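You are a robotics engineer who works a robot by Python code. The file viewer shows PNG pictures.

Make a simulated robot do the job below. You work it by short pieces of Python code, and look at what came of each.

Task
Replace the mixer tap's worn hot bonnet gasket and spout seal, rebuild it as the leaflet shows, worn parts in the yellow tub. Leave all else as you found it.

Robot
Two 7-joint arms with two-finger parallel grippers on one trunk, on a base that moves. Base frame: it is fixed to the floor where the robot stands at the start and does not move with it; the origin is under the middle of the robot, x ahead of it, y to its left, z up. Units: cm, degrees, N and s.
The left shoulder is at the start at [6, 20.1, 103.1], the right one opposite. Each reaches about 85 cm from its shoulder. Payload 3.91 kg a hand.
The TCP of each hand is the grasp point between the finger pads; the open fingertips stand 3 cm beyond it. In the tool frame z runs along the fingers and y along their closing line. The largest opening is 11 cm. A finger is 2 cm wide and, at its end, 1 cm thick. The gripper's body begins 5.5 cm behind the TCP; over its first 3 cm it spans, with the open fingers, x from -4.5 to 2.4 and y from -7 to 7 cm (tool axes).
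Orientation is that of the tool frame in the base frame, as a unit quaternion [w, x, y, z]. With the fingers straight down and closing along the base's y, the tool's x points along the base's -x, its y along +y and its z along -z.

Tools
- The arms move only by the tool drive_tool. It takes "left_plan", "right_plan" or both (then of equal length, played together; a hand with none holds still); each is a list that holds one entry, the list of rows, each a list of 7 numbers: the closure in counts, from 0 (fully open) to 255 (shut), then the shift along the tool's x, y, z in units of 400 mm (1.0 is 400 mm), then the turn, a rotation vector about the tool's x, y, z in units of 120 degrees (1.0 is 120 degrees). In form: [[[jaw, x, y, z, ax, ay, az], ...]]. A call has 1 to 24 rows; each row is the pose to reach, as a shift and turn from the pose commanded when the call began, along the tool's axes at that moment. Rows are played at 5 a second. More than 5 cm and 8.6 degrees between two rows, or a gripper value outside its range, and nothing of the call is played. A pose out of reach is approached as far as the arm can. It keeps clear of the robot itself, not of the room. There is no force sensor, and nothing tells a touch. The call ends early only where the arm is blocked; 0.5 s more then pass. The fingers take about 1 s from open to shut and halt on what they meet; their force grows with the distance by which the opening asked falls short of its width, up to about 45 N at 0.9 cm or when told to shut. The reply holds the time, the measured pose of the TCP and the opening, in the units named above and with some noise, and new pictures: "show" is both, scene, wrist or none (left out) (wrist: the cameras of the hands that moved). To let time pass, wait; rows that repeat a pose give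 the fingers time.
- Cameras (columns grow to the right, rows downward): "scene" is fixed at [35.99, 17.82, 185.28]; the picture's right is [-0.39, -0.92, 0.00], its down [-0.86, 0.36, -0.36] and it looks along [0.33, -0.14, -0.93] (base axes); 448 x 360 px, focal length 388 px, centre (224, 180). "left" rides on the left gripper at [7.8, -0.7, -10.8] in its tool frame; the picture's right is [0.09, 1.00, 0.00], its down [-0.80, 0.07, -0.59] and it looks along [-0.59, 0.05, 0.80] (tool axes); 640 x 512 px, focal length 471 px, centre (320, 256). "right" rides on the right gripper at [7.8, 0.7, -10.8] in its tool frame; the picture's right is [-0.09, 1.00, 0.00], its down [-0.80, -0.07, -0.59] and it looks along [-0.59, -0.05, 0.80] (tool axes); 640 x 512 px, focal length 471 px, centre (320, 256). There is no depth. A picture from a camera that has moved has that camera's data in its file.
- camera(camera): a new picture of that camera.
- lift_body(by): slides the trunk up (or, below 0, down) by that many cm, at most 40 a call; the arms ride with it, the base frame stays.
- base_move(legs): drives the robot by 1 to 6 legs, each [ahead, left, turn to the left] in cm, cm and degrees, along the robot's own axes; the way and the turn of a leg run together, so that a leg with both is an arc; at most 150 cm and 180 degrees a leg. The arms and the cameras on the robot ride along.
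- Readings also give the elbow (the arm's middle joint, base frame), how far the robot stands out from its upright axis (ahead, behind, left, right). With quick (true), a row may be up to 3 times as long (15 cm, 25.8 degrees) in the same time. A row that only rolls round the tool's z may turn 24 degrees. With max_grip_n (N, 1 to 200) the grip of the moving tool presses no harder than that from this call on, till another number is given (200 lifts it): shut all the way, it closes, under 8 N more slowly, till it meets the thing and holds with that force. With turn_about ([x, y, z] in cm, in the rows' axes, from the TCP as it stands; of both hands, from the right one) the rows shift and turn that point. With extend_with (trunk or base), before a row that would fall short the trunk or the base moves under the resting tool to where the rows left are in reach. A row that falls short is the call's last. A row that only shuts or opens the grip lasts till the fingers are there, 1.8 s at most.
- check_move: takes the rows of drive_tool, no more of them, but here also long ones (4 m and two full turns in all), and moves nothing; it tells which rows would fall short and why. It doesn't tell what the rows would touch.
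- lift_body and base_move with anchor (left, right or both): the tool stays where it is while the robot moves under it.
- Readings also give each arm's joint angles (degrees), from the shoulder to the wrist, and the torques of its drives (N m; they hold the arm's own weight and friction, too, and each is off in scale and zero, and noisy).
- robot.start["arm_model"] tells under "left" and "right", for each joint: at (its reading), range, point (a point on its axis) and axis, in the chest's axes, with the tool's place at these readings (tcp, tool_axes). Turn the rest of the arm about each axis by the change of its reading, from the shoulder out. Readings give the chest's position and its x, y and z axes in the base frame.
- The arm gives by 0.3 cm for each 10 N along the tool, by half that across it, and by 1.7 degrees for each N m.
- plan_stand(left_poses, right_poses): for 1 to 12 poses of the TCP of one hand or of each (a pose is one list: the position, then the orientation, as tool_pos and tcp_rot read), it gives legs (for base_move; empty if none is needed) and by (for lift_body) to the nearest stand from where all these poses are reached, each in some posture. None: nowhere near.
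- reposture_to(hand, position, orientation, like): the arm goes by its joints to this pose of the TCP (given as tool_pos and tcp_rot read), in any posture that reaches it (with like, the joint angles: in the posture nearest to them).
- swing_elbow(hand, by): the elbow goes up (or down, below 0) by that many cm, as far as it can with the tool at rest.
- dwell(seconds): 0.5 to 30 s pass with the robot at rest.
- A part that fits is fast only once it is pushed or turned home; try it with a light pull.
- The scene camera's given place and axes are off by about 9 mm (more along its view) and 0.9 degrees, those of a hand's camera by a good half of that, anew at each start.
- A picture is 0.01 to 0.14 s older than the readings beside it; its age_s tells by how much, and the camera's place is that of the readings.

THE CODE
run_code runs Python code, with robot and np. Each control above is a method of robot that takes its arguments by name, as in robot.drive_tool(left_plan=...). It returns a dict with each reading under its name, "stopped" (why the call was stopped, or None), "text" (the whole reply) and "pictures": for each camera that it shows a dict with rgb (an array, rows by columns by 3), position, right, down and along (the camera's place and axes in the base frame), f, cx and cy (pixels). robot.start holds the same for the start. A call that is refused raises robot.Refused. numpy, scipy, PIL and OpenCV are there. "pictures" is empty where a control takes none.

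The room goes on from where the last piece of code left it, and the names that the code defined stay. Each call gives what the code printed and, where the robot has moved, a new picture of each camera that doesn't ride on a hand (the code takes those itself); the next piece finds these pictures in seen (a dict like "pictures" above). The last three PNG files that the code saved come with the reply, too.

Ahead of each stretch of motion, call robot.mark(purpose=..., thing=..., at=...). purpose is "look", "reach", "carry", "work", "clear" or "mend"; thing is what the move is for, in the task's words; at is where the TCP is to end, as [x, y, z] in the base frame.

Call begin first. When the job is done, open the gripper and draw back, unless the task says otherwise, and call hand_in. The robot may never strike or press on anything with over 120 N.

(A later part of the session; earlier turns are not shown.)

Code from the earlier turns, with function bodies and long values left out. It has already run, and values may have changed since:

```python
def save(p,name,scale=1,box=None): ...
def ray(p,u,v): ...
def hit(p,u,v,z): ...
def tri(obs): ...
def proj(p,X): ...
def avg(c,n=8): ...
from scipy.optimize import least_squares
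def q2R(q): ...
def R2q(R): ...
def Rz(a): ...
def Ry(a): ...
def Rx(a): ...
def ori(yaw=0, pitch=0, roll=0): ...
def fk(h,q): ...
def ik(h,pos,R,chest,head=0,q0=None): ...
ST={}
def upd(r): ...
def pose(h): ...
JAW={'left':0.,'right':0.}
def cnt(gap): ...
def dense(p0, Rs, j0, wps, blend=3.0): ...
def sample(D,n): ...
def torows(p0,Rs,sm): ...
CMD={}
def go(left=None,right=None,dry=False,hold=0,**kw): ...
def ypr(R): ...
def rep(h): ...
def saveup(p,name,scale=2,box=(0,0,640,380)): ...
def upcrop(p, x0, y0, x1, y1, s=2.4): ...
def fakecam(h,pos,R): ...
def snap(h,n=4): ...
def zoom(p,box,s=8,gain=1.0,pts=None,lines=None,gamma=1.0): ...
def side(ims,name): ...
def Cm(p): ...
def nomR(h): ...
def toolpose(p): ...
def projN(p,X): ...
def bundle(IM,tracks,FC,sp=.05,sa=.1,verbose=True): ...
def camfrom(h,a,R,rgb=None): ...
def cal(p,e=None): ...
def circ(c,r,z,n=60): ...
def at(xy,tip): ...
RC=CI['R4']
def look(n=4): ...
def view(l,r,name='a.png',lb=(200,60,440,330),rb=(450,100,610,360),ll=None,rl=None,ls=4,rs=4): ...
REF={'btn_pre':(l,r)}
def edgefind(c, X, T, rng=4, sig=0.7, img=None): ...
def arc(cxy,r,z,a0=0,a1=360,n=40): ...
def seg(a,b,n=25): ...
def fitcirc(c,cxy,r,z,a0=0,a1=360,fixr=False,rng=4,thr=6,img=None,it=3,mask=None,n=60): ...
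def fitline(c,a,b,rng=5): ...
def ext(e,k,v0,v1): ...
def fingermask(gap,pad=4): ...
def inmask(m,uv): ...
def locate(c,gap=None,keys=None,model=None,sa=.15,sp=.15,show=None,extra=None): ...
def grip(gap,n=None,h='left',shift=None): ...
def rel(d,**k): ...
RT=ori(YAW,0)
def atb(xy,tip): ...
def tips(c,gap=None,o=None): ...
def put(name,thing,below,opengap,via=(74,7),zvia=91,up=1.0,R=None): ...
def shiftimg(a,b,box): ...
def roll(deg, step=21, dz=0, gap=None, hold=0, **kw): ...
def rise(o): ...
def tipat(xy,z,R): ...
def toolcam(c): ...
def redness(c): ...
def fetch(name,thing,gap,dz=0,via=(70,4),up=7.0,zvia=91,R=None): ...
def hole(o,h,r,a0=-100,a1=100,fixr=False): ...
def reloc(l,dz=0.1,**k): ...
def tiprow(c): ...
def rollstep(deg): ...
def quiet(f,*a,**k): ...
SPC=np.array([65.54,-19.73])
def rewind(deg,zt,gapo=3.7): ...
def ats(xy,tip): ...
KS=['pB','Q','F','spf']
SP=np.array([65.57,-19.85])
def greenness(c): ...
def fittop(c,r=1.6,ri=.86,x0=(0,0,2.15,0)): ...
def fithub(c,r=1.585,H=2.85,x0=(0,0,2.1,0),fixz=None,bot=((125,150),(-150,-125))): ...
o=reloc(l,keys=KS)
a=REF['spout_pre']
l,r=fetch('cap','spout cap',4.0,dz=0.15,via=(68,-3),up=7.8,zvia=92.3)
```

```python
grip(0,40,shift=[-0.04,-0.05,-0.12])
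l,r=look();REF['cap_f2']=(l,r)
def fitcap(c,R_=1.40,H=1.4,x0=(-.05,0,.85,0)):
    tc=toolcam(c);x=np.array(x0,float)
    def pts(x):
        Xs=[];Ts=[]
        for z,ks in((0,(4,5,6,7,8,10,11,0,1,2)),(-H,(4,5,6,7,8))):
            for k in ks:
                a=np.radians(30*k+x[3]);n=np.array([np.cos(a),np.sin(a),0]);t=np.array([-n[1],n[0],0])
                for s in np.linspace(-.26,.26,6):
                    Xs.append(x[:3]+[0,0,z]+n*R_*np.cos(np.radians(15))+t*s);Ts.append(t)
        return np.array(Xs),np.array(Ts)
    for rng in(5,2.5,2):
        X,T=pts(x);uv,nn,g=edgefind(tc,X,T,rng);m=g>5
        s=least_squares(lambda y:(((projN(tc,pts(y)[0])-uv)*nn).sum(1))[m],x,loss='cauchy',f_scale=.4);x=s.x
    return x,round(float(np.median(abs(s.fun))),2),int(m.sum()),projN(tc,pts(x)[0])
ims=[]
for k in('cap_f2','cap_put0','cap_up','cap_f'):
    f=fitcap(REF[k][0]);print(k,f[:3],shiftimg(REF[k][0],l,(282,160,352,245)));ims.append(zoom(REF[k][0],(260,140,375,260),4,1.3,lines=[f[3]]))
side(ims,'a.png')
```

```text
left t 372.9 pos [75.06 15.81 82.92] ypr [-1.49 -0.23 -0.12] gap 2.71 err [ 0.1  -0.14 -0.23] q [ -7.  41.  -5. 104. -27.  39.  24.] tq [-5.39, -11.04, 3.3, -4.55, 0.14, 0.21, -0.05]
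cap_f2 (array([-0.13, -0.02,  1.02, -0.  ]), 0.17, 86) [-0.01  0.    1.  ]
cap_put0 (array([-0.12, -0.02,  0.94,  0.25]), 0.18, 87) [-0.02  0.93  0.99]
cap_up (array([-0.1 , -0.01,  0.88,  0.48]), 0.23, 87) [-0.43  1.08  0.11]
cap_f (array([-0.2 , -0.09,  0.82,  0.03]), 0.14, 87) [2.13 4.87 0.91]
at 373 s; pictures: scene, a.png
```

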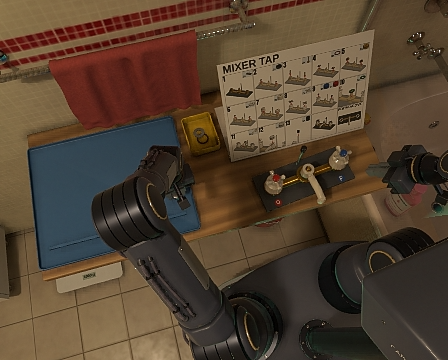

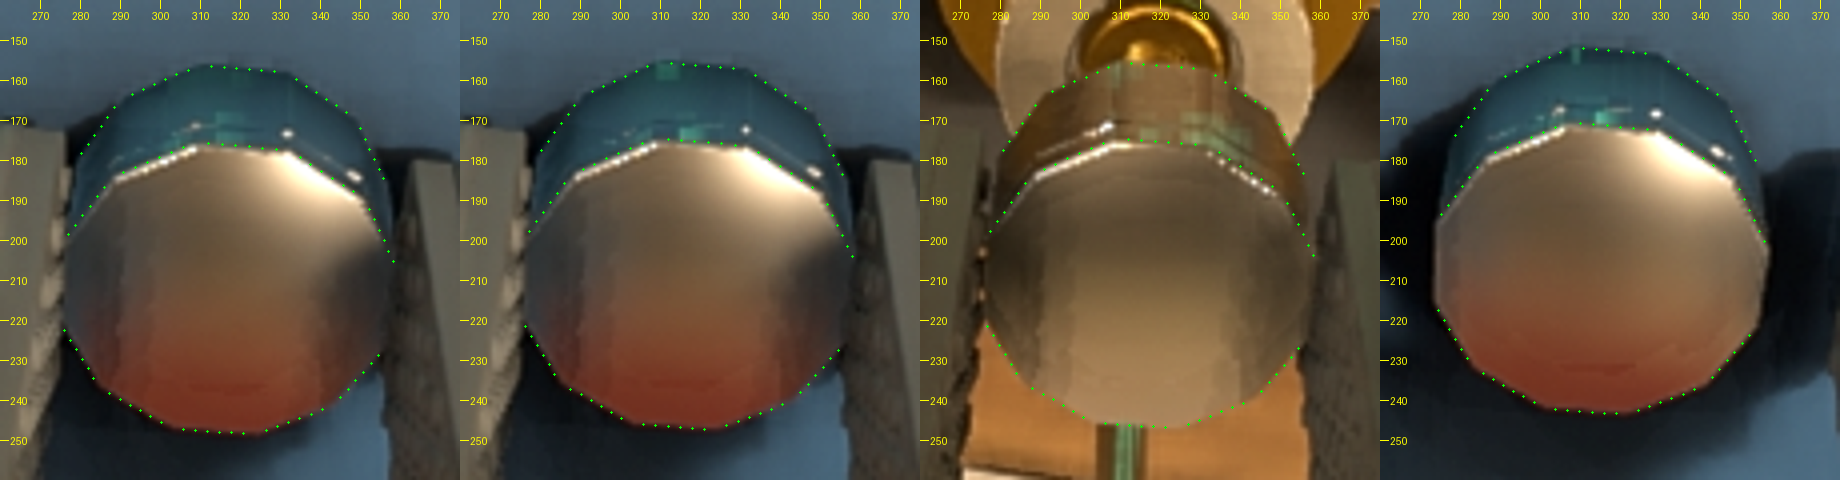

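```python
robot.mark(purpose='carry',thing='spout cap',at=[65.63,-19.85,90.75])
T0=np.array([65.63,-19.85])
go([rel([0,0,7],v=3,b=3),dict(p=at((69.5,0),92.6),b=6),dict(p=ats(T0,92.6),R=RT,b=2.2,v=4),dict(p=ats(T0,89.9),v=2,b=0),dict(p=ats(T0,88.65),v=1.0)])
l,r=look();o=reloc(l,keys=KS);REF['cap_over']=(o,r)
print(fitcap(o)[:3])
for k in('cap_t3','cap_t4','cap_up','cap_hov','cap_pre'): print(k,REF[k][0]['tp'],ypr(REF[k][0]['tR']))
view(o,r,'a.png',lb=(240,80,400,290),rb=(370,130,460,230),ls=4,rs=8,ll=[projN(o,arc(SP,2.6,83.5)[0])])
```

```text
left t 377.0 pos [ 65.74 -19.89  91.43] ypr [-1.49 -0.23 -0.12] gap 2.74 err [ 0.11 -0.19 -0.19] q [-49.  57.   4.  81. -18.  60.  62.] tq [-4.08, -13.93, 2.9, -5.75, -0.05, 0.07, -0.03]
loc [ 65.77 -19.84  91.67] d [0.02 0.04 0.12 0.09 0.38 0.12] inl 73 of 89 sd [0.02 0.02 0.01]
(array([-0.11, -0.  ,  0.97,  0.07]), 0.23, 82)
cap_t3 [ 65.58 -19.84  90.73] [-1.73 -0.37  0.1 ]
cap_t4 [ 65.63 -19.84  91.07] [-1.58 -0.14  0.08]
cap_up [ 65.59 -19.88  93.2 ] [-1.79 -0.22  0.05]
cap_hov [ 65.48 -20.03  95.26] [-1.5  -0.34  0.24]
cap_pre [ 65.54 -19.73  90.3 ] [163.5  -0.    0. ]
at 377 s; pictures: scene, a.png
```

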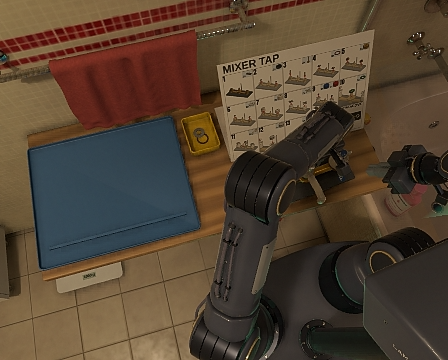

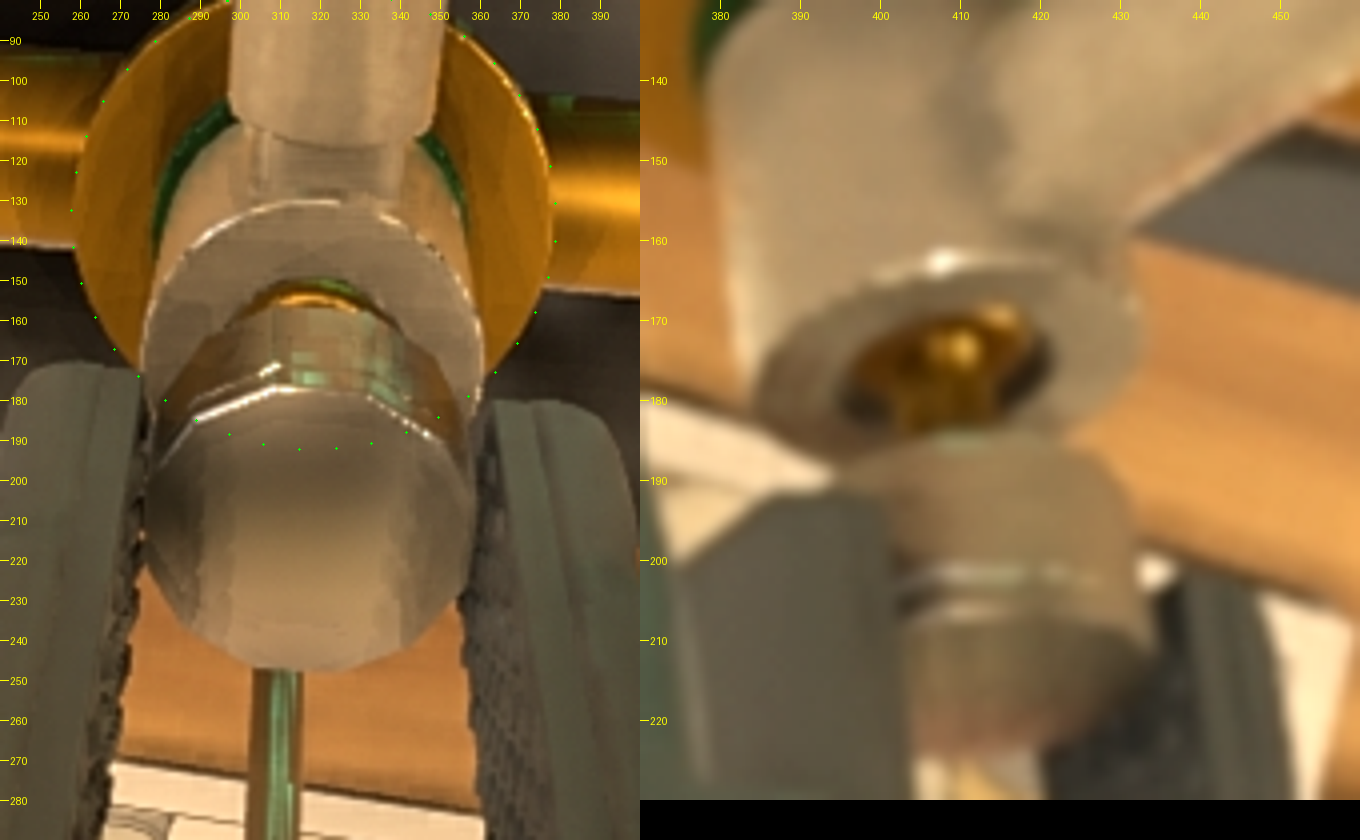

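```python
go([rel([-0.06,0.0,-0.25],v=.4,b=0),rel([-0.06,0.0,-0.65],v=.35)])
l,r=look();o=reloc(l,keys=KS);REF['cap_on']=(o,r)
print(fitcap(o)[:3],CMD['left'][0])
a=REF['cap_t4']
side([zoom(o,(250,110,390,270),4,1.5),zoom(a[0],(250,110,390,270),4,1.5)],'a.png')
side([zoom(r,(370,140,460,230),7,1.3),zoom(a[1],(370,140,460,230),7,1.3)],'b.png')
```

```text
left t 377.6 pos [ 65.78 -19.72  90.77] ypr [-1.49 -0.23 -0.  ] gap 2.74 err [ 0.21 -0.02 -0.2 ] q [-49.  57.   4.  82. -18.  59.  62.] tq [-4.44, -13.55, 3.01, -5.96, 0.01, 0.04, 0.01]
loc [ 65.69 -19.81  91.  ] d [ 0.01 -0.11  0.13  0.09  0.35  0.07] inl 73 of 82 sd [0.02 0.02 0.01]
(array([-0.13, -0.01,  0.99,  0.31]), 0.23, 83) [ 65.57 -19.7   90.97]
at 378 s; pictures: scene, a.png, b.png
```

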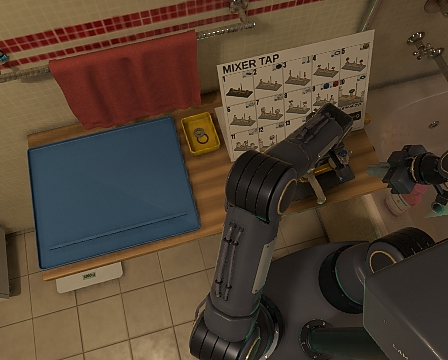

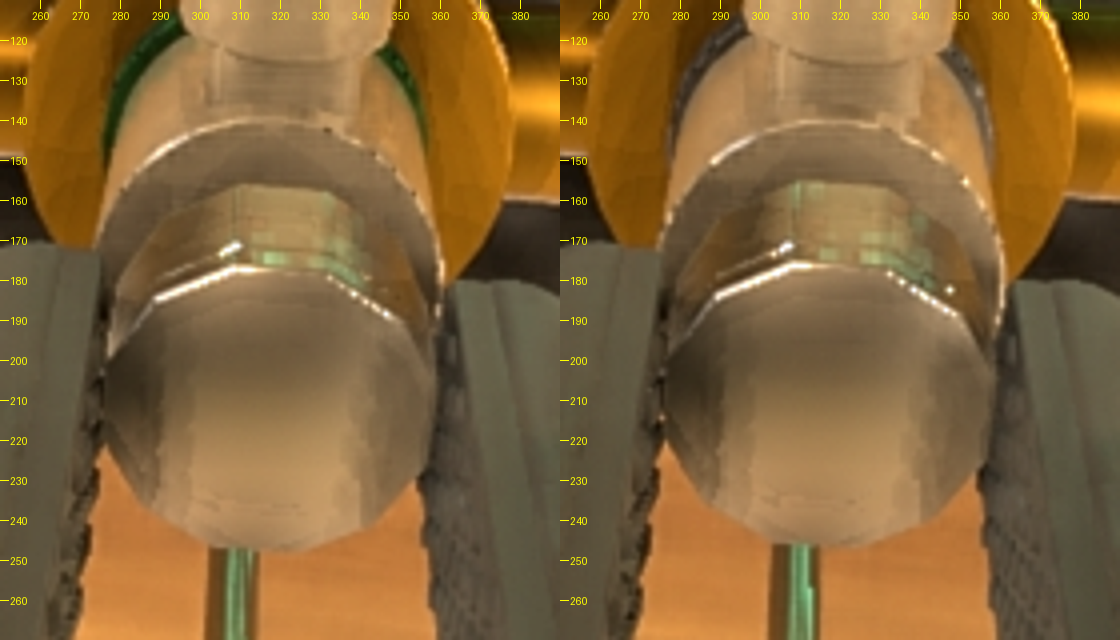

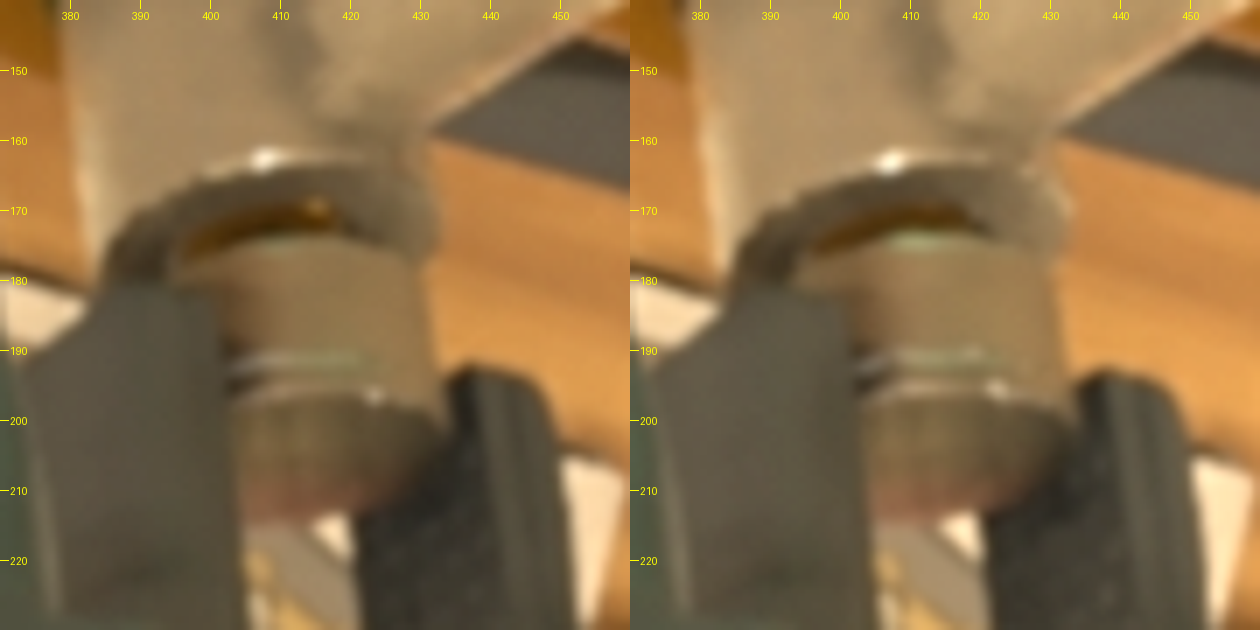

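```python
go([rel([-0.03,-0.02,-0.5],v=.35)])
l,r=look();o=reloc(l,keys=KS);REF['cap_start']=(o,r)
print(fitcap(o)[:3],CMD['left'][0])
a=REF['cap_t3']
side([zoom(o,(250,110,390,270),4,1.5),zoom(a[0],(250,110,390,270),4,1.5)],'a.png')
side([zoom(r,(370,140,460,230),7,1.3),zoom(a[1],(370,140,460,230),7,1.3)],'b.png')
print(fitcap(a[0])[:3])
```

```text
left t 378.2 pos [ 65.62 -19.93  90.56] ypr [-1.49 -0.11 -0.12] gap 2.74 err [ 0.08 -0.21  0.09] q [-49.  58.   4.  82. -18.  58.  62.] tq [-5.17, -10.19, 3.69, -4.36, 0.48, 0.05, 0.06]
loc [ 65.67 -19.87  90.77] d [ 0.07 -0.    0.11  0.09  0.24  0.05] inl 73 of 86 sd [0.02 0.02 0.01]
(array([-0.13, -0.01,  0.99,  0.2 ]), 0.19, 87) [ 65.54 -19.72  90.47]
(array([-0.05, -0.01,  0.95,  0.19]), 0.21, 86)
at 378 s; pictures: scene, a.png, b.png
```

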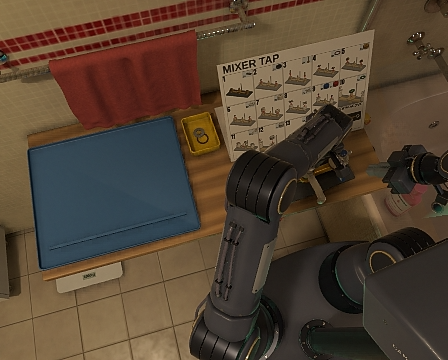

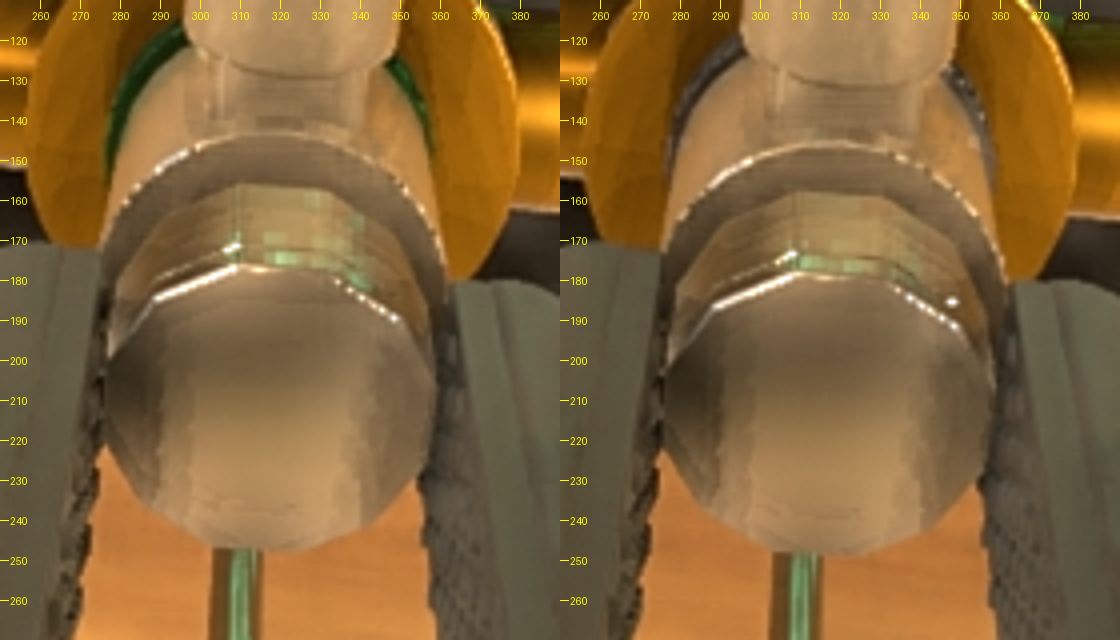

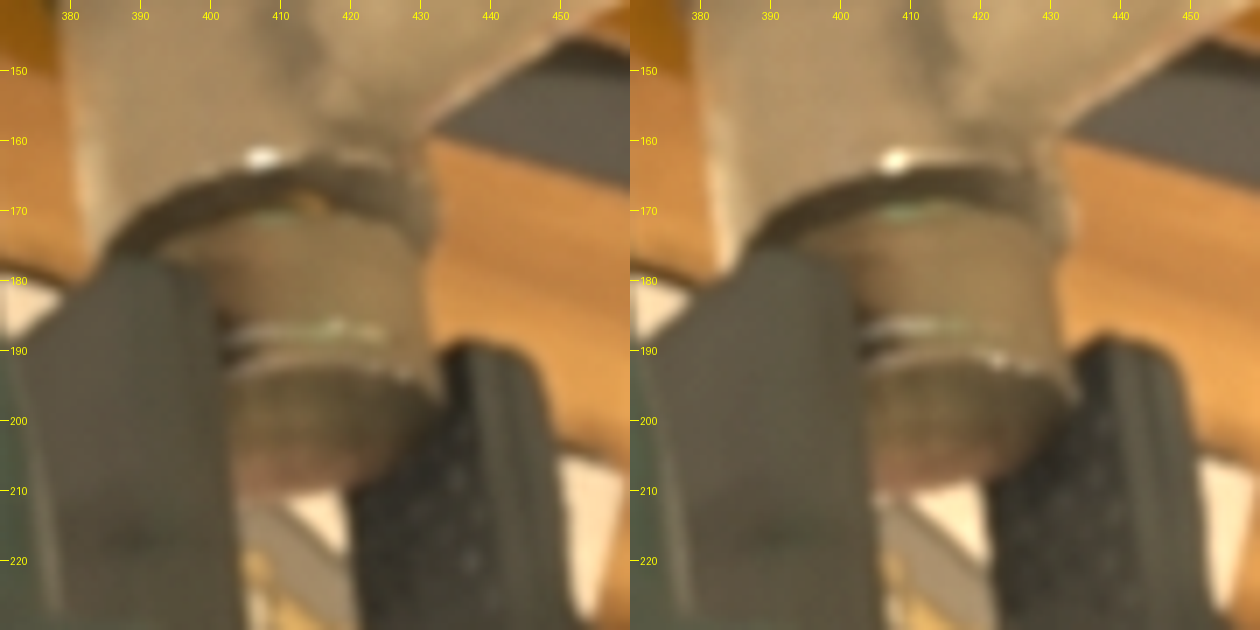

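```python
robot.mark(purpose='work',thing='spout cap',at=at(SPC,87.5))
roll(-210,step=16)
l,r=look();REF['cap_s1']=(l,r)
print(fitcap(l)[:3],CMD['left'][0])
save(r,'a.png',2,(300,0,640,330))
zoom(l,(200,60,440,330),3,1.5).save('b.png')
```

```text
left t 381.6 pos [ 65.48 -19.86  90.39] ypr [148.53   0.14  -0.08] gap 2.74 err [-0.06 -0.14 -0.08] q [ -24.   68.   46.   82.  -57.   74. -125.] tq [-5.48, -11.99, 7.91, -4.08, -0.06, -0.09, -0.02]
(array([-0.14, -0.01,  0.98,  0.45]), 0.17, 81) [ 65.54 -19.72  90.47]
at 382 s; pictures: scene, a.png, b.png
```

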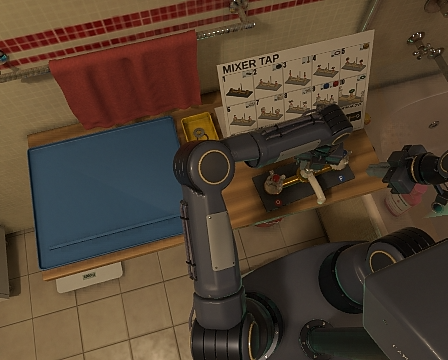

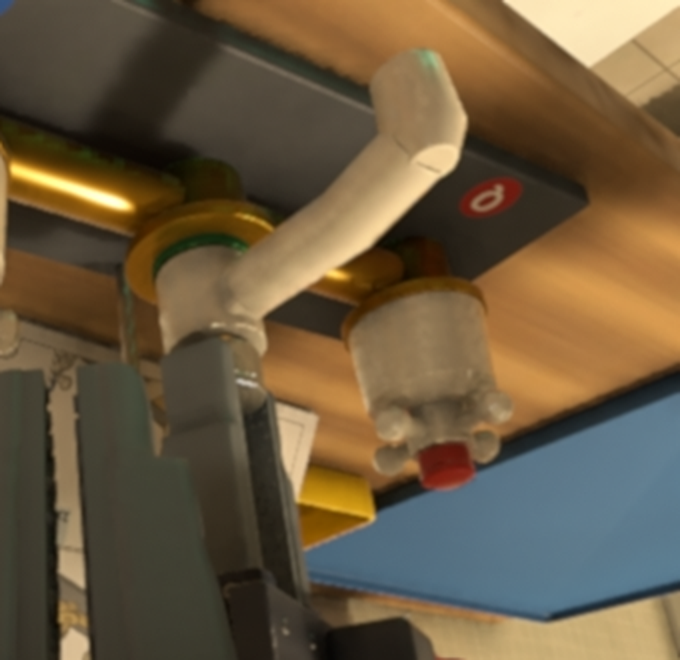

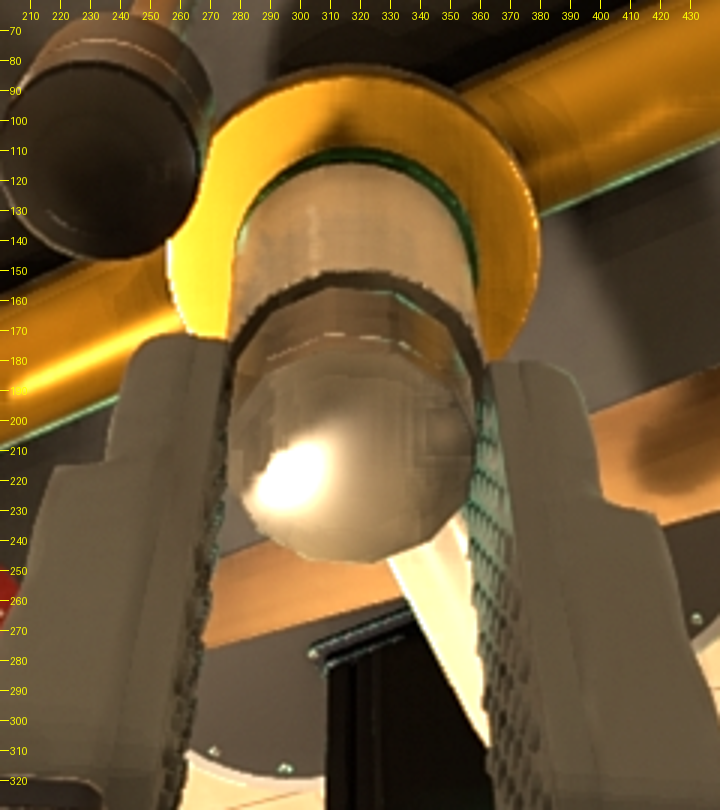

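```python
rewind(330,87.45)
l,r=look();REF['cap_s2a']=(l,r)
print(fitcap(l)[:3],CMD['left'][0],ypr(CMD['left'][1]))
side([zoom(l,(220,90,420,290),4,1.5),zoom(r,(350,110,470,240),6,1.3)],'a.png')
```

```text
left t 382.3 pos [ 65.59 -19.93  90.32] ypr [148.53   0.25  -0.05] gap 3.72 err [ 0.05 -0.21 -0.15] q [ -24.   68.   46.   82.  -57.   74. -125.] tq [-5.74, -14.07, 8.02, -3.86, -0.03, 0.15, 0.04]
left t 383.1 pos [ 65.58 -19.94  91.89] ypr [154.23  -0.2   -0.16] gap 3.72 err [ 0.04 -0.21 -0.11] q [ -25.   66.   46.   81.  -55.   75. -120.] tq [-5.28, -13.81, 7.95, -3.52, 0.03, 0.15, 0.0]
left t 386.8 pos [ 65.52 -19.93  91.79] ypr [104.38   0.09   0.07] gap 3.72 err [-0.02 -0.2  -0.21] q [-64.  58. -20.  81.   6.  58. 152.] tq [-4.34, -12.63, -0.21, -6.82, 0.13, 0.19, 0.01]
left t 387.8 pos [ 65.47 -19.83  90.43] ypr [118.25  -0.2   -0.12] gap 3.72 err [-0.07 -0.1  -0.02] q [-66.  60. -24.  82.   9.  56. 163.] tq [-4.31, -12.54, -0.35, -6.23, -0.05, 0.13, -0.02]
left t 388.9 pos [ 65.49 -19.79  90.47] ypr [118.41   0.12  -0.2 ] gap 2.67 err [-0.05 -0.06  0.02] q [-66.  60. -24.  82.   9.  56. 163.] tq [-4.68, -11.92, -0.16, -5.79, 0.21, 0.15, 0.03]
(array([-0.18, -0.01,  1.  ,  0.78]), 0.22, 74) [ 65.54 -19.73  90.45] [118.5  -0.    0. ]
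at 389 s; pictures: scene, a.png
```

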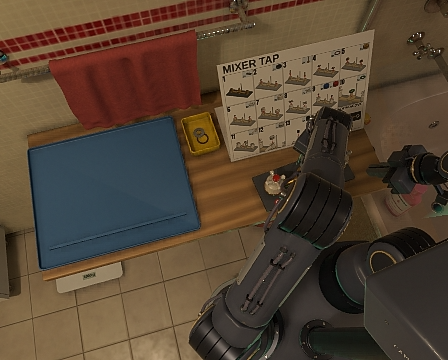

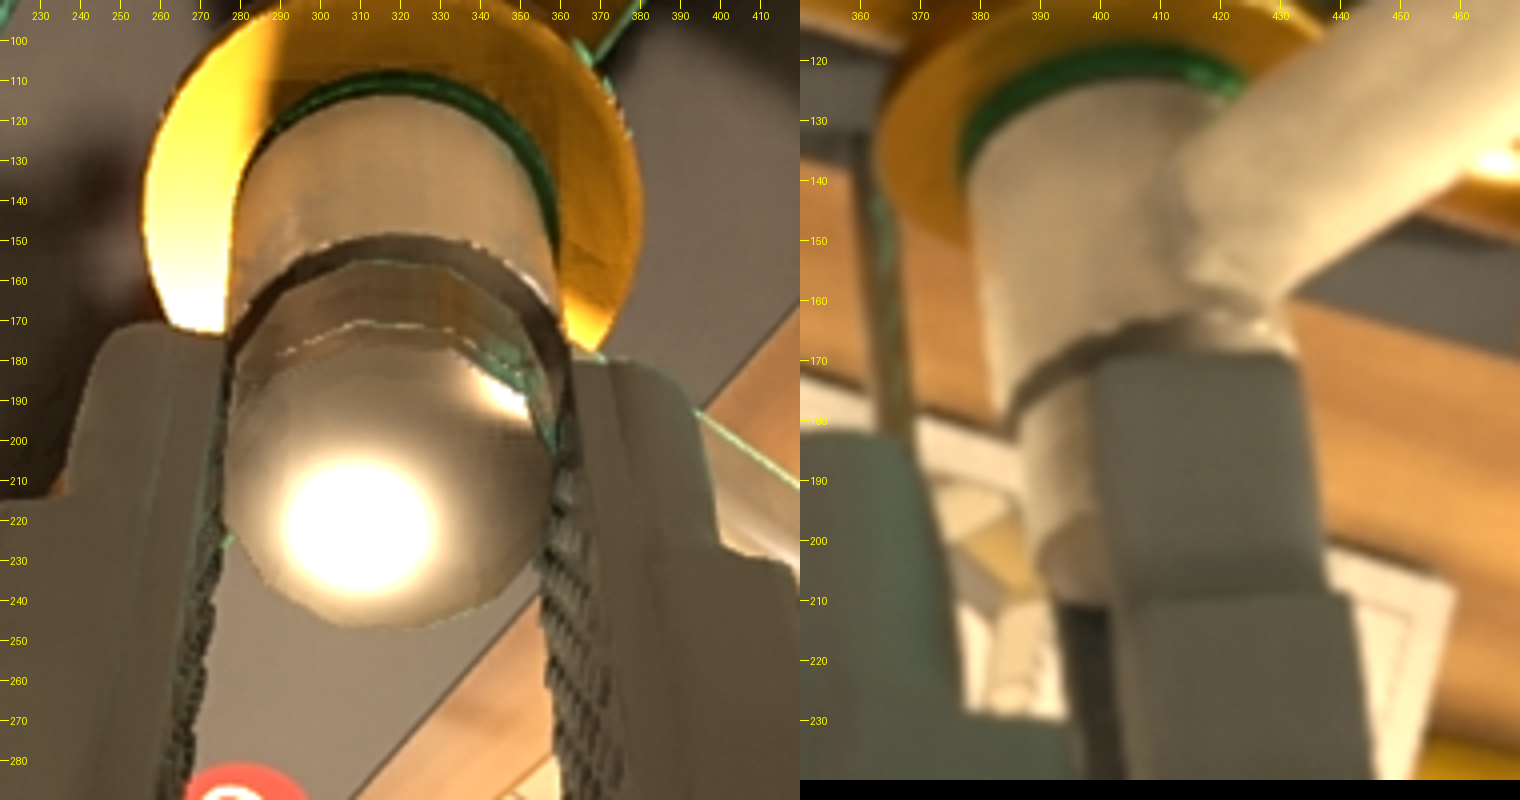

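```python
def stroke(deg,push=0.12,step=19):
    a,R=CMD['left'];s=np.sign(deg);n=int(np.ceil((abs(deg)-15)/step))
    ang=np.r_[7.5,7.5+(abs(deg)-15)*np.arange(1,n+1)/n,abs(deg)]*s
    rows=[[JAW['left'],0,0,push/40,0,0,float(-x/120)] for x in ang]
    r=upd(robot.drive_tool(left_plan=[rows]));CMD['left']=(a-[0,0,push],Rz(deg)@R)
    if r['stopped']: print('STOPPED',r['text'])
    rep('left');return r
stroke(-330)
l,r=look();REF['cap_s2']=(l,r)
print(fitcap(l)[:3],CMD['left'][0],ypr(CMD['left'][1]))
side([zoom(l,(240,90,400,270),4,1.5),zoom(REF['cap_s1'][0],(240,90,400,270),4,1.5)],'a.png')
side([zoom(r,(350,20,560,240),3,1.3),zoom(REF['cap_s1'][1],(350,20,560,240),3,1.3)],'b.png')
```

```text
left t 393.1 pos [ 65.55 -19.79  90.18] ypr [147.95   0.22   0.06] gap 2.67 err [ 0.01 -0.06 -0.15] q [ -24.   68.   45.   82.  -56.   74. -126.] tq [-4.58, -12.91, 6.78, -5.15, -0.83, -0.05, -0.01]
(array([-0.2 , -0.01,  1.04,  0.77]), 0.15, 79) [ 65.54 -19.73  90.33] [148.5  -0.    0. ]
at 393 s; pictures: scene, a.png, b.png
```

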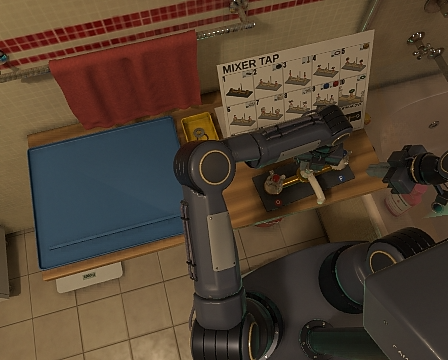

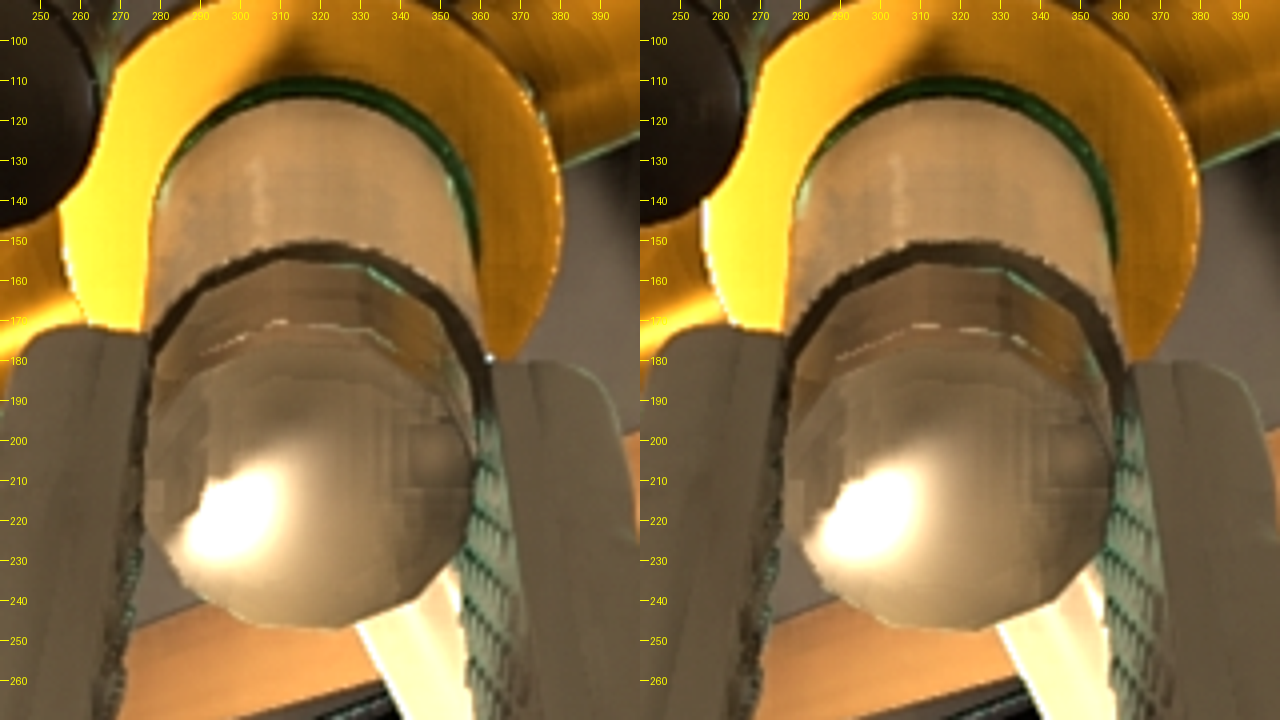

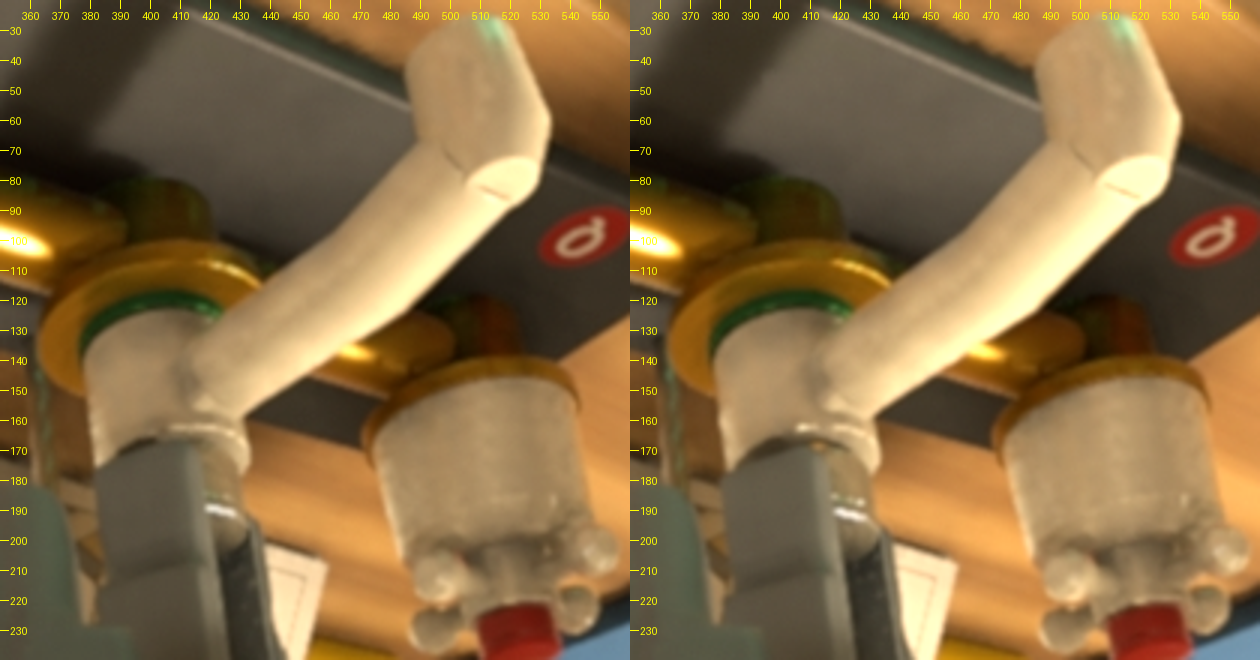

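```python
rewind(330,87.35)
l,r=look();REF['cap_s3a']=(l,r);f=fitcap(l);print(f[:3])
if 2.55<ST['left_finger_gap']<2.85:
    stroke(-330,push=.1)
    l,r=look();REF['cap_s3']=(l,r)
    print(fitcap(l)[:3],CMD['left'][0],ypr(CMD['left'][1]))
side([zoom(l,(240,90,400,270),4,1.5),zoom(REF['cap_s2'][0],(240,90,400,270),4,1.5)],'a.png')
side([zoom(r,(350,20,560,240),3,1.3),zoom(REF['cap_s2'][1],(350,20,560,240),3,1.3)],'b.png')
```

```text
left t 393.8 pos [ 65.69 -19.8   90.23] ypr [148.42  -0.14   0.08] gap 3.67 err [ 0.15 -0.07 -0.1 ] q [ -24.   68.   45.   82.  -57.   73. -125.] tq [-6.19, -13.42, 7.42, -3.56, -0.12, 0.06, -0.01]
left t 394.6 pos [ 65.46 -19.85  92.12] ypr [154.59  -0.09  -0.14] gap 3.67 err [-0.08 -0.12  0.12] q [ -26.   66.   45.   81.  -54.   75. -120.] tq [-5.47, -13.26, 7.54, -3.9, -0.01, 0.14, 0.01]
left t 398.4 pos [ 65.53 -19.76  91.94] ypr [104.38  -0.07   0.09] gap 3.67 err [-0.01 -0.03 -0.06] q [-64.  58. -20.  81.   6.  58. 152.] tq [-3.85, -12.45, 0.12, -6.45, 0.04, 0.15, -0.07]
left t 399.5 pos [ 65.4  -19.85  90.35] ypr [118.25  -0.2   -0.12] gap 3.67 err [-0.14 -0.12  0.  ] q [-66.  60. -24.  82.   9.  56. 163.] tq [-3.52, -13.29, -0.74, -5.93, -0.1, 0.08, -0.05]
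left t 400.5 pos [ 65.44 -19.87  90.39] ypr [118.25  -0.04  -0.16] gap 2.69 err [-0.1  -0.14  0.04] q [-66.  60. -24.  82.   9.  56. 163.] tq [-5.26, -12.1, 0.1, -5.7, 0.36, 0.0, 0.04]
(array([-0.11, -0.01,  0.98,  0.41]), 0.16, 72)
left t 404.7 pos [ 65.5  -19.9   90.21] ypr [148.06  -0.14   0.08] gap 2.69 err [-0.04 -0.17 -0.04] q [ -25.   68.   45.   82.  -56.   73. -125.] tq [-5.99, -12.36, 8.09, -2.85, 0.43, 0.39, 0.01]
(array([-0.13, -0.01,  1.04,  1.06]), 0.15, 77) [ 65.54 -19.73  90.25] [148.5  -0.    0. ]
at 405 s; pictures: scene, a.png, b.png
```

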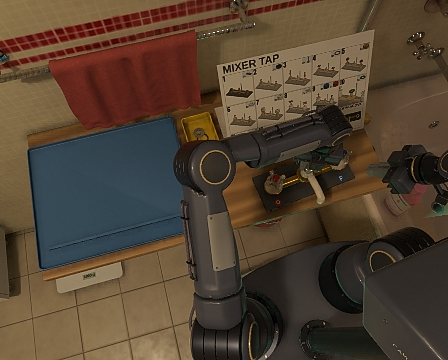

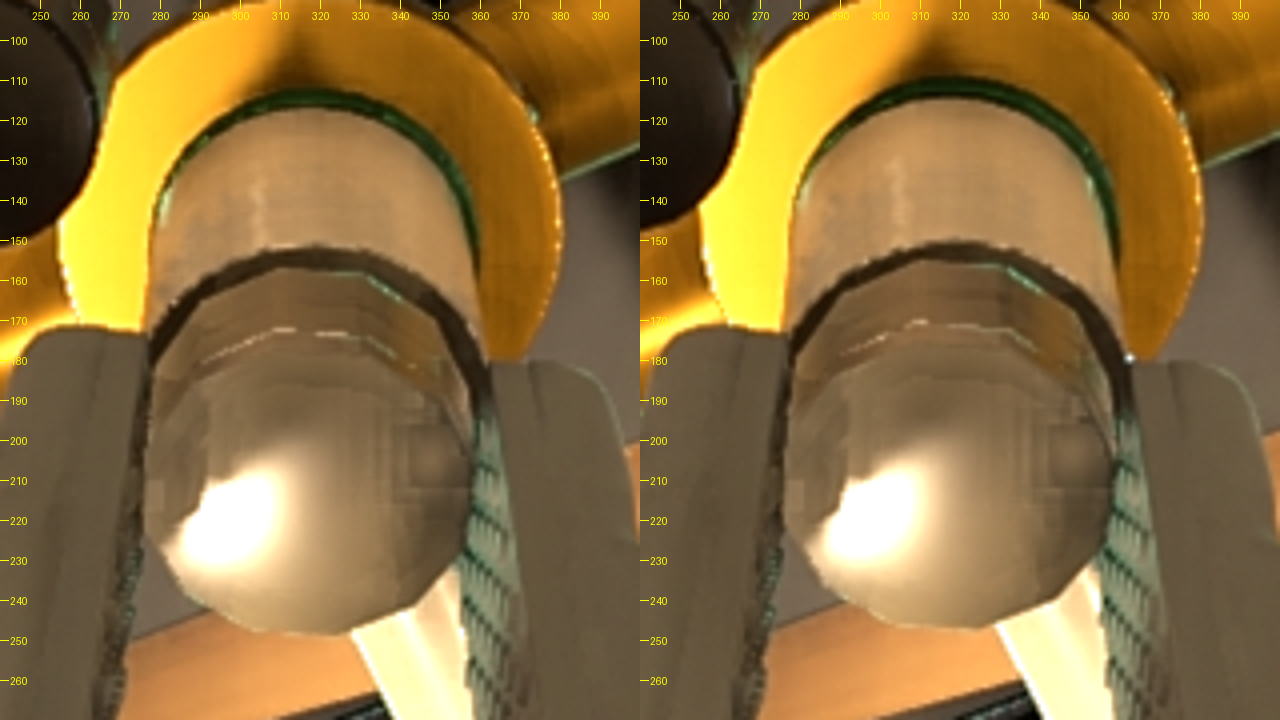

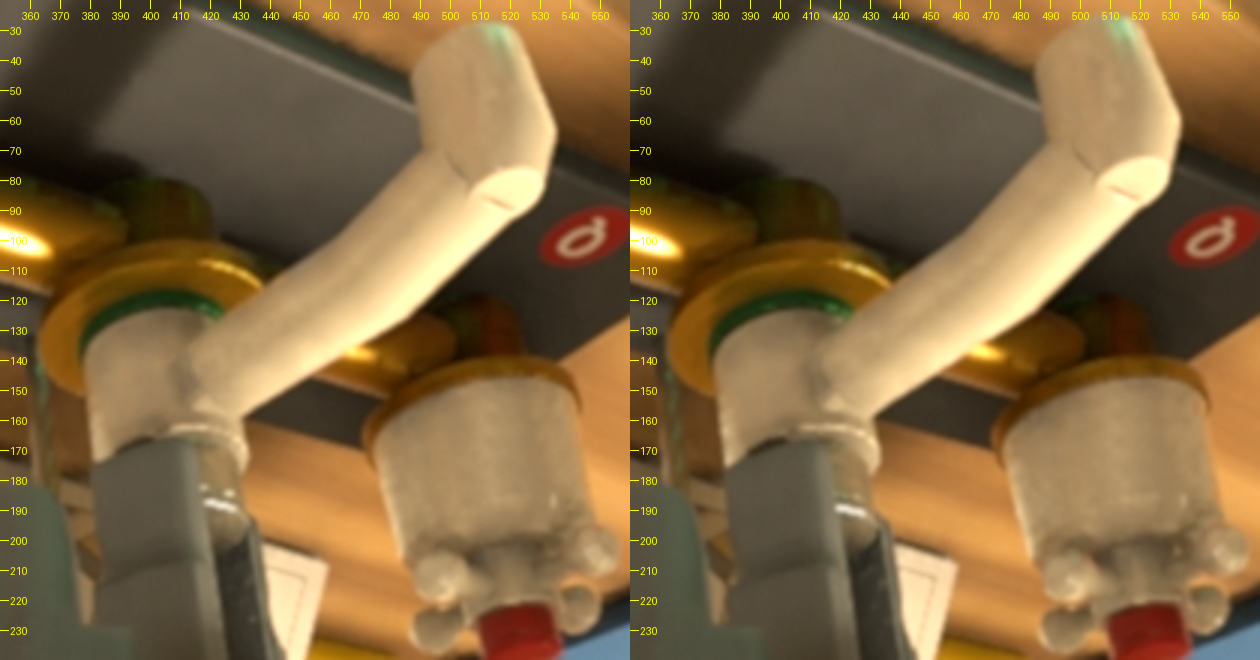

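```python
bx=(480,20,545,100)
for k in('cap_hov','cap_pre','cap_t1','cap_t2','cap_t3','spout_pre','cap_s1','cap_s2','cap_s3a'):
    print(k,shiftimg(REF[k][1],r,bx),shiftimg(REF[k][1],r,(530,85,565,112)))
side([zoom(c,(440,0,580,160),4,1.3) for c in(r,REF['cap_hov'][1],REF['cap_pre'][1])],'a.png')
for th in(0,-2,-5):
    print(th,projN(RC,np.r_[SP,0]+Rz(th-1.5)@np.array([-9,0,86.])))
print(projN(RC,np.r_[SP,0]+Rz(-1.5)@np.array([-9,0,86.2])))
```

```text
cap_hov [-0.3  -0.49  0.65] [ 0.19 -0.07  0.99]
cap_pre [-0.44 -2.17  0.98] [-0.52  0.05  0.96]
cap_t1 [1.52 0.81 0.65] [ 0.17 -0.33  0.97]
cap_t2 [3.   3.94 0.66] [ 0.35 -0.11  0.98]
cap_t3 [1.11 3.65 0.66] [-0.14 -0.23  0.98]
spout_pre [1.48 4.   0.64] [ 0.13 -0.06  0.99]
cap_s1 [1.8  2.78 0.98] [0.33 0.17 0.99]
cap_s2 [1.97 2.41 0.98] [0.4  0.12 0.99]
cap_s3a [1.7  2.09 0.87] [0.37 0.04 0.98]
0 [516.46  71.98]
-2 [520.83  74.02]
-5 [526.94  77.3 ]
[517.26  75.23]
at 405 s; pictures: a.png
```

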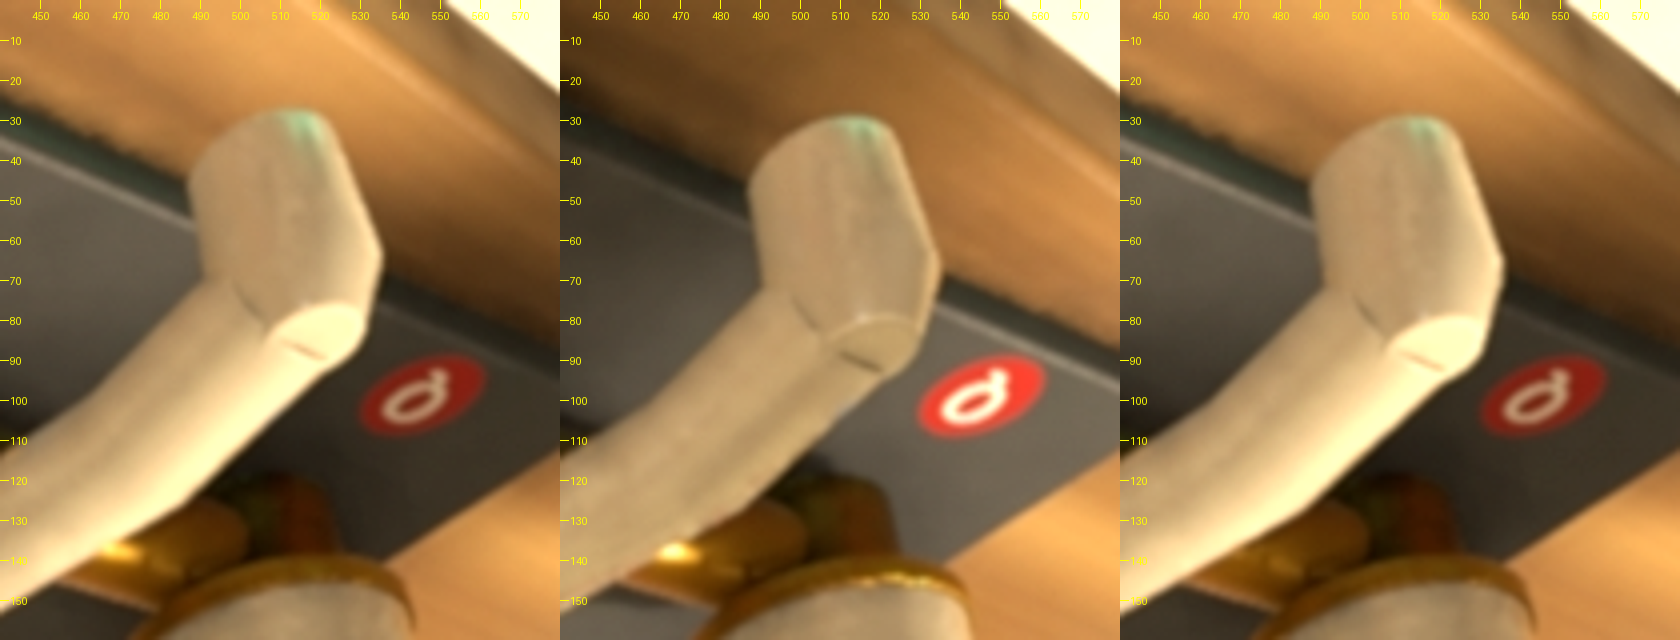

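```python
rewind(330,87.3)
l,r=look();REF['cap_s4a']=(l,r);f=fitcap(l);print(f[:3])
if 2.55<ST['left_finger_gap']<2.85:
    stroke(-170,push=.06,step=16)
    l,r=look();REF['cap_s4']=(l,r)
    print(fitcap(l)[:3],CMD['left'][0],ypr(CMD['left'][1]))
print(shiftimg(REF['cap_pre'][1],r,bx),shiftimg(REF['cap_hov'][1],r,bx))
side([zoom(l,(240,90,400,270),4,1.5),zoom(r,(350,20,560,240),3,1.3)],'a.png')
```

```text
left t 405.5 pos [ 65.51 -19.89  90.22] ypr [148.57   0.08   0.14] gap 3.65 err [-0.03 -0.16 -0.03] q [ -25.   68.   45.   82.  -56.   73. -125.] tq [-5.17, -13.6, 7.4, -3.86, 0.06, 0.16, -0.01]
left t 406.4 pos [ 65.42 -19.87  91.88] ypr [154.1    0.11   0.03] gap 3.65 err [-0.12 -0.14 -0.12] q [ -25.   66.   45.   82.  -54.   75. -121.] tq [-4.98, -12.88, 7.85, -4.25, -0.01, 0.2, -0.05]
left t 409.9 pos [ 65.56 -19.84  91.83] ypr [104.38  -0.25  -0.05] gap 3.65 err [ 0.02 -0.11 -0.17] q [-64.  58. -20.  82.   5.  58. 152.] tq [-3.63, -13.26, -0.59, -5.81, 0.04, 0.04, 0.03]
left t 410.8 pos [ 65.57 -19.94  90.19] ypr [118.31   0.1    0.06] gap 3.65 err [ 0.03 -0.21 -0.11] q [-66.  61. -24.  82.  10.  56. 162.] tq [-3.85, -12.67, -0.57, -5.87, -0.05, 0.18, 0.02]
left t 411.5 pos [ 65.52 -19.78  90.05] ypr [118.31   0.16  -0.04] gap 2.72 err [-0.02 -0.05 -0.25] q [-67.  61. -25.  82.  11.  56. 162.] tq [-4.58, -13.41, -0.19, -6.32, 0.27, 0.0, -0.02]
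(array([-0.62, -0.02,  1.82, -0.82]), 0.62, 73)
left t 414.4 pos [ 65.57 -19.85  89.98] ypr [-51.7    0.21   0.1 ] gap 2.76 err [ 0.03 -0.12 -0.26] q [-42.  59.  15.  82. -30.  60.  19.] tq [-3.89, -13.91, 4.34, -4.77, -0.17, 0.69, -0.03]
(array([-0.56, -0.03,  1.79, -2.8 ]), 0.61, 74) [ 65.54 -19.73  90.24] [-51.5  -0.    0. ]
[0.3  0.74 0.87] [0.62 0.83 0.9 ]
at 414 s; pictures: scene, a.png
```

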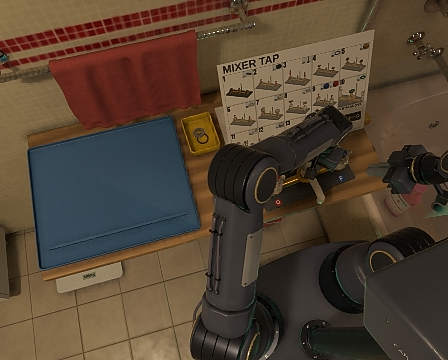

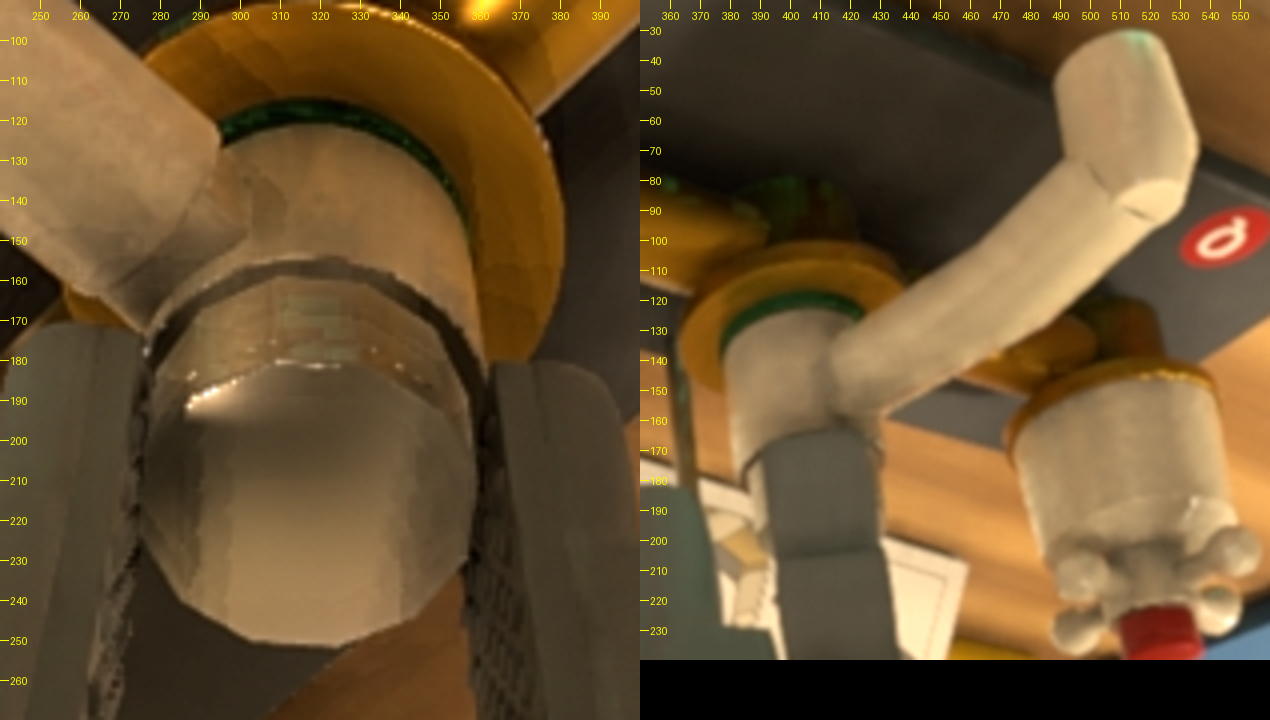

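```python
for i in range(7):
    rollstep(-15)
    tq=ST['left_joint torques'][6];rr=dict(RC);rr['rgb']=snap('right',2)['rgb']
    s=shiftimg(REF['cap_s4'][1],rr,bx);print('   tq7',tq,'spout',s)
    if abs(tq)>.2 or s[2]<0 or abs(s[0])>4: break
l,r=look();REF['cap_s5']=(l,r)
print(fitcap(l,x0=(-.05,0,1.2,0))[:3],ypr(CMD['left'][1]))
side([zoom(l,(240,90,400,270),4,1.5),zoom(r,(350,20,560,240),3,1.3)],'a.png')
```

```text
left t 415.2 pos [ 65.57 -19.85  89.97] ypr [-66.74   0.16  -0.03] gap 2.76 err [ 0.03 -0.12 -0.27] q [-40.  59.  18.  82. -32.  61.   6.] tq [-3.99, -14.73, 4.52, -6.52, -0.49, 0.54, -0.01]
   tq7 -0.01 spout [-0.07  0.05  1.  ]
left t 415.9 pos [ 65.57 -19.84  89.97] ypr [-81.56   0.16  -0.01] gap 2.76 err [ 0.03 -0.11 -0.27] q [-38.  60.  21.  82. -35.  62.  -7.] tq [-3.82, -14.62, 5.25, -6.3, -0.57, 0.51, -0.08]
   tq7 -0.08 spout [0.16 0.43 0.99]
left t 416.7 pos [ 65.58 -19.84  89.97] ypr [-96.65   0.16   0.01] gap 2.76 err [ 0.04 -0.11 -0.27] q [-36.  60.  24.  82. -38.  63. -20.] tq [-3.97, -15.35, 5.24, -6.26, -0.95, 0.42, -0.1]
   tq7 -0.1 spout [0.02 0.53 0.98]
left t 417.7 pos [ 65.6  -19.8   90.01] ypr [-111.51   -0.06   -0.09] gap 2.69 err [ 0.06 -0.07 -0.23] q [-34.  61.  27.  82. -40.  64. -34.] tq [-6.13, -14.76, 7.3, -6.6, -0.08, -0.04, -0.07]
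   tq7 -0.07 spout [0.07 0.34 0.98]
left t 418.6 pos [ 65.59 -19.84  90.01] ypr [-126.15   -0.05   -0.1 ] gap 2.69 err [ 0.05 -0.11 -0.23] q [-33.  62.  30.  82. -43.  66. -47.] tq [-6.07, -13.32, 7.28, -4.86, 0.26, 0.52, -0.3]
   tq7 -0.3 spout [0.39 0.68 0.97]
(array([ -0.06,  -0.  ,   1.08, -10.36]), 0.17, 77) [-126.5   -0.     0. ]
at 419 s; pictures: scene, a.png
```

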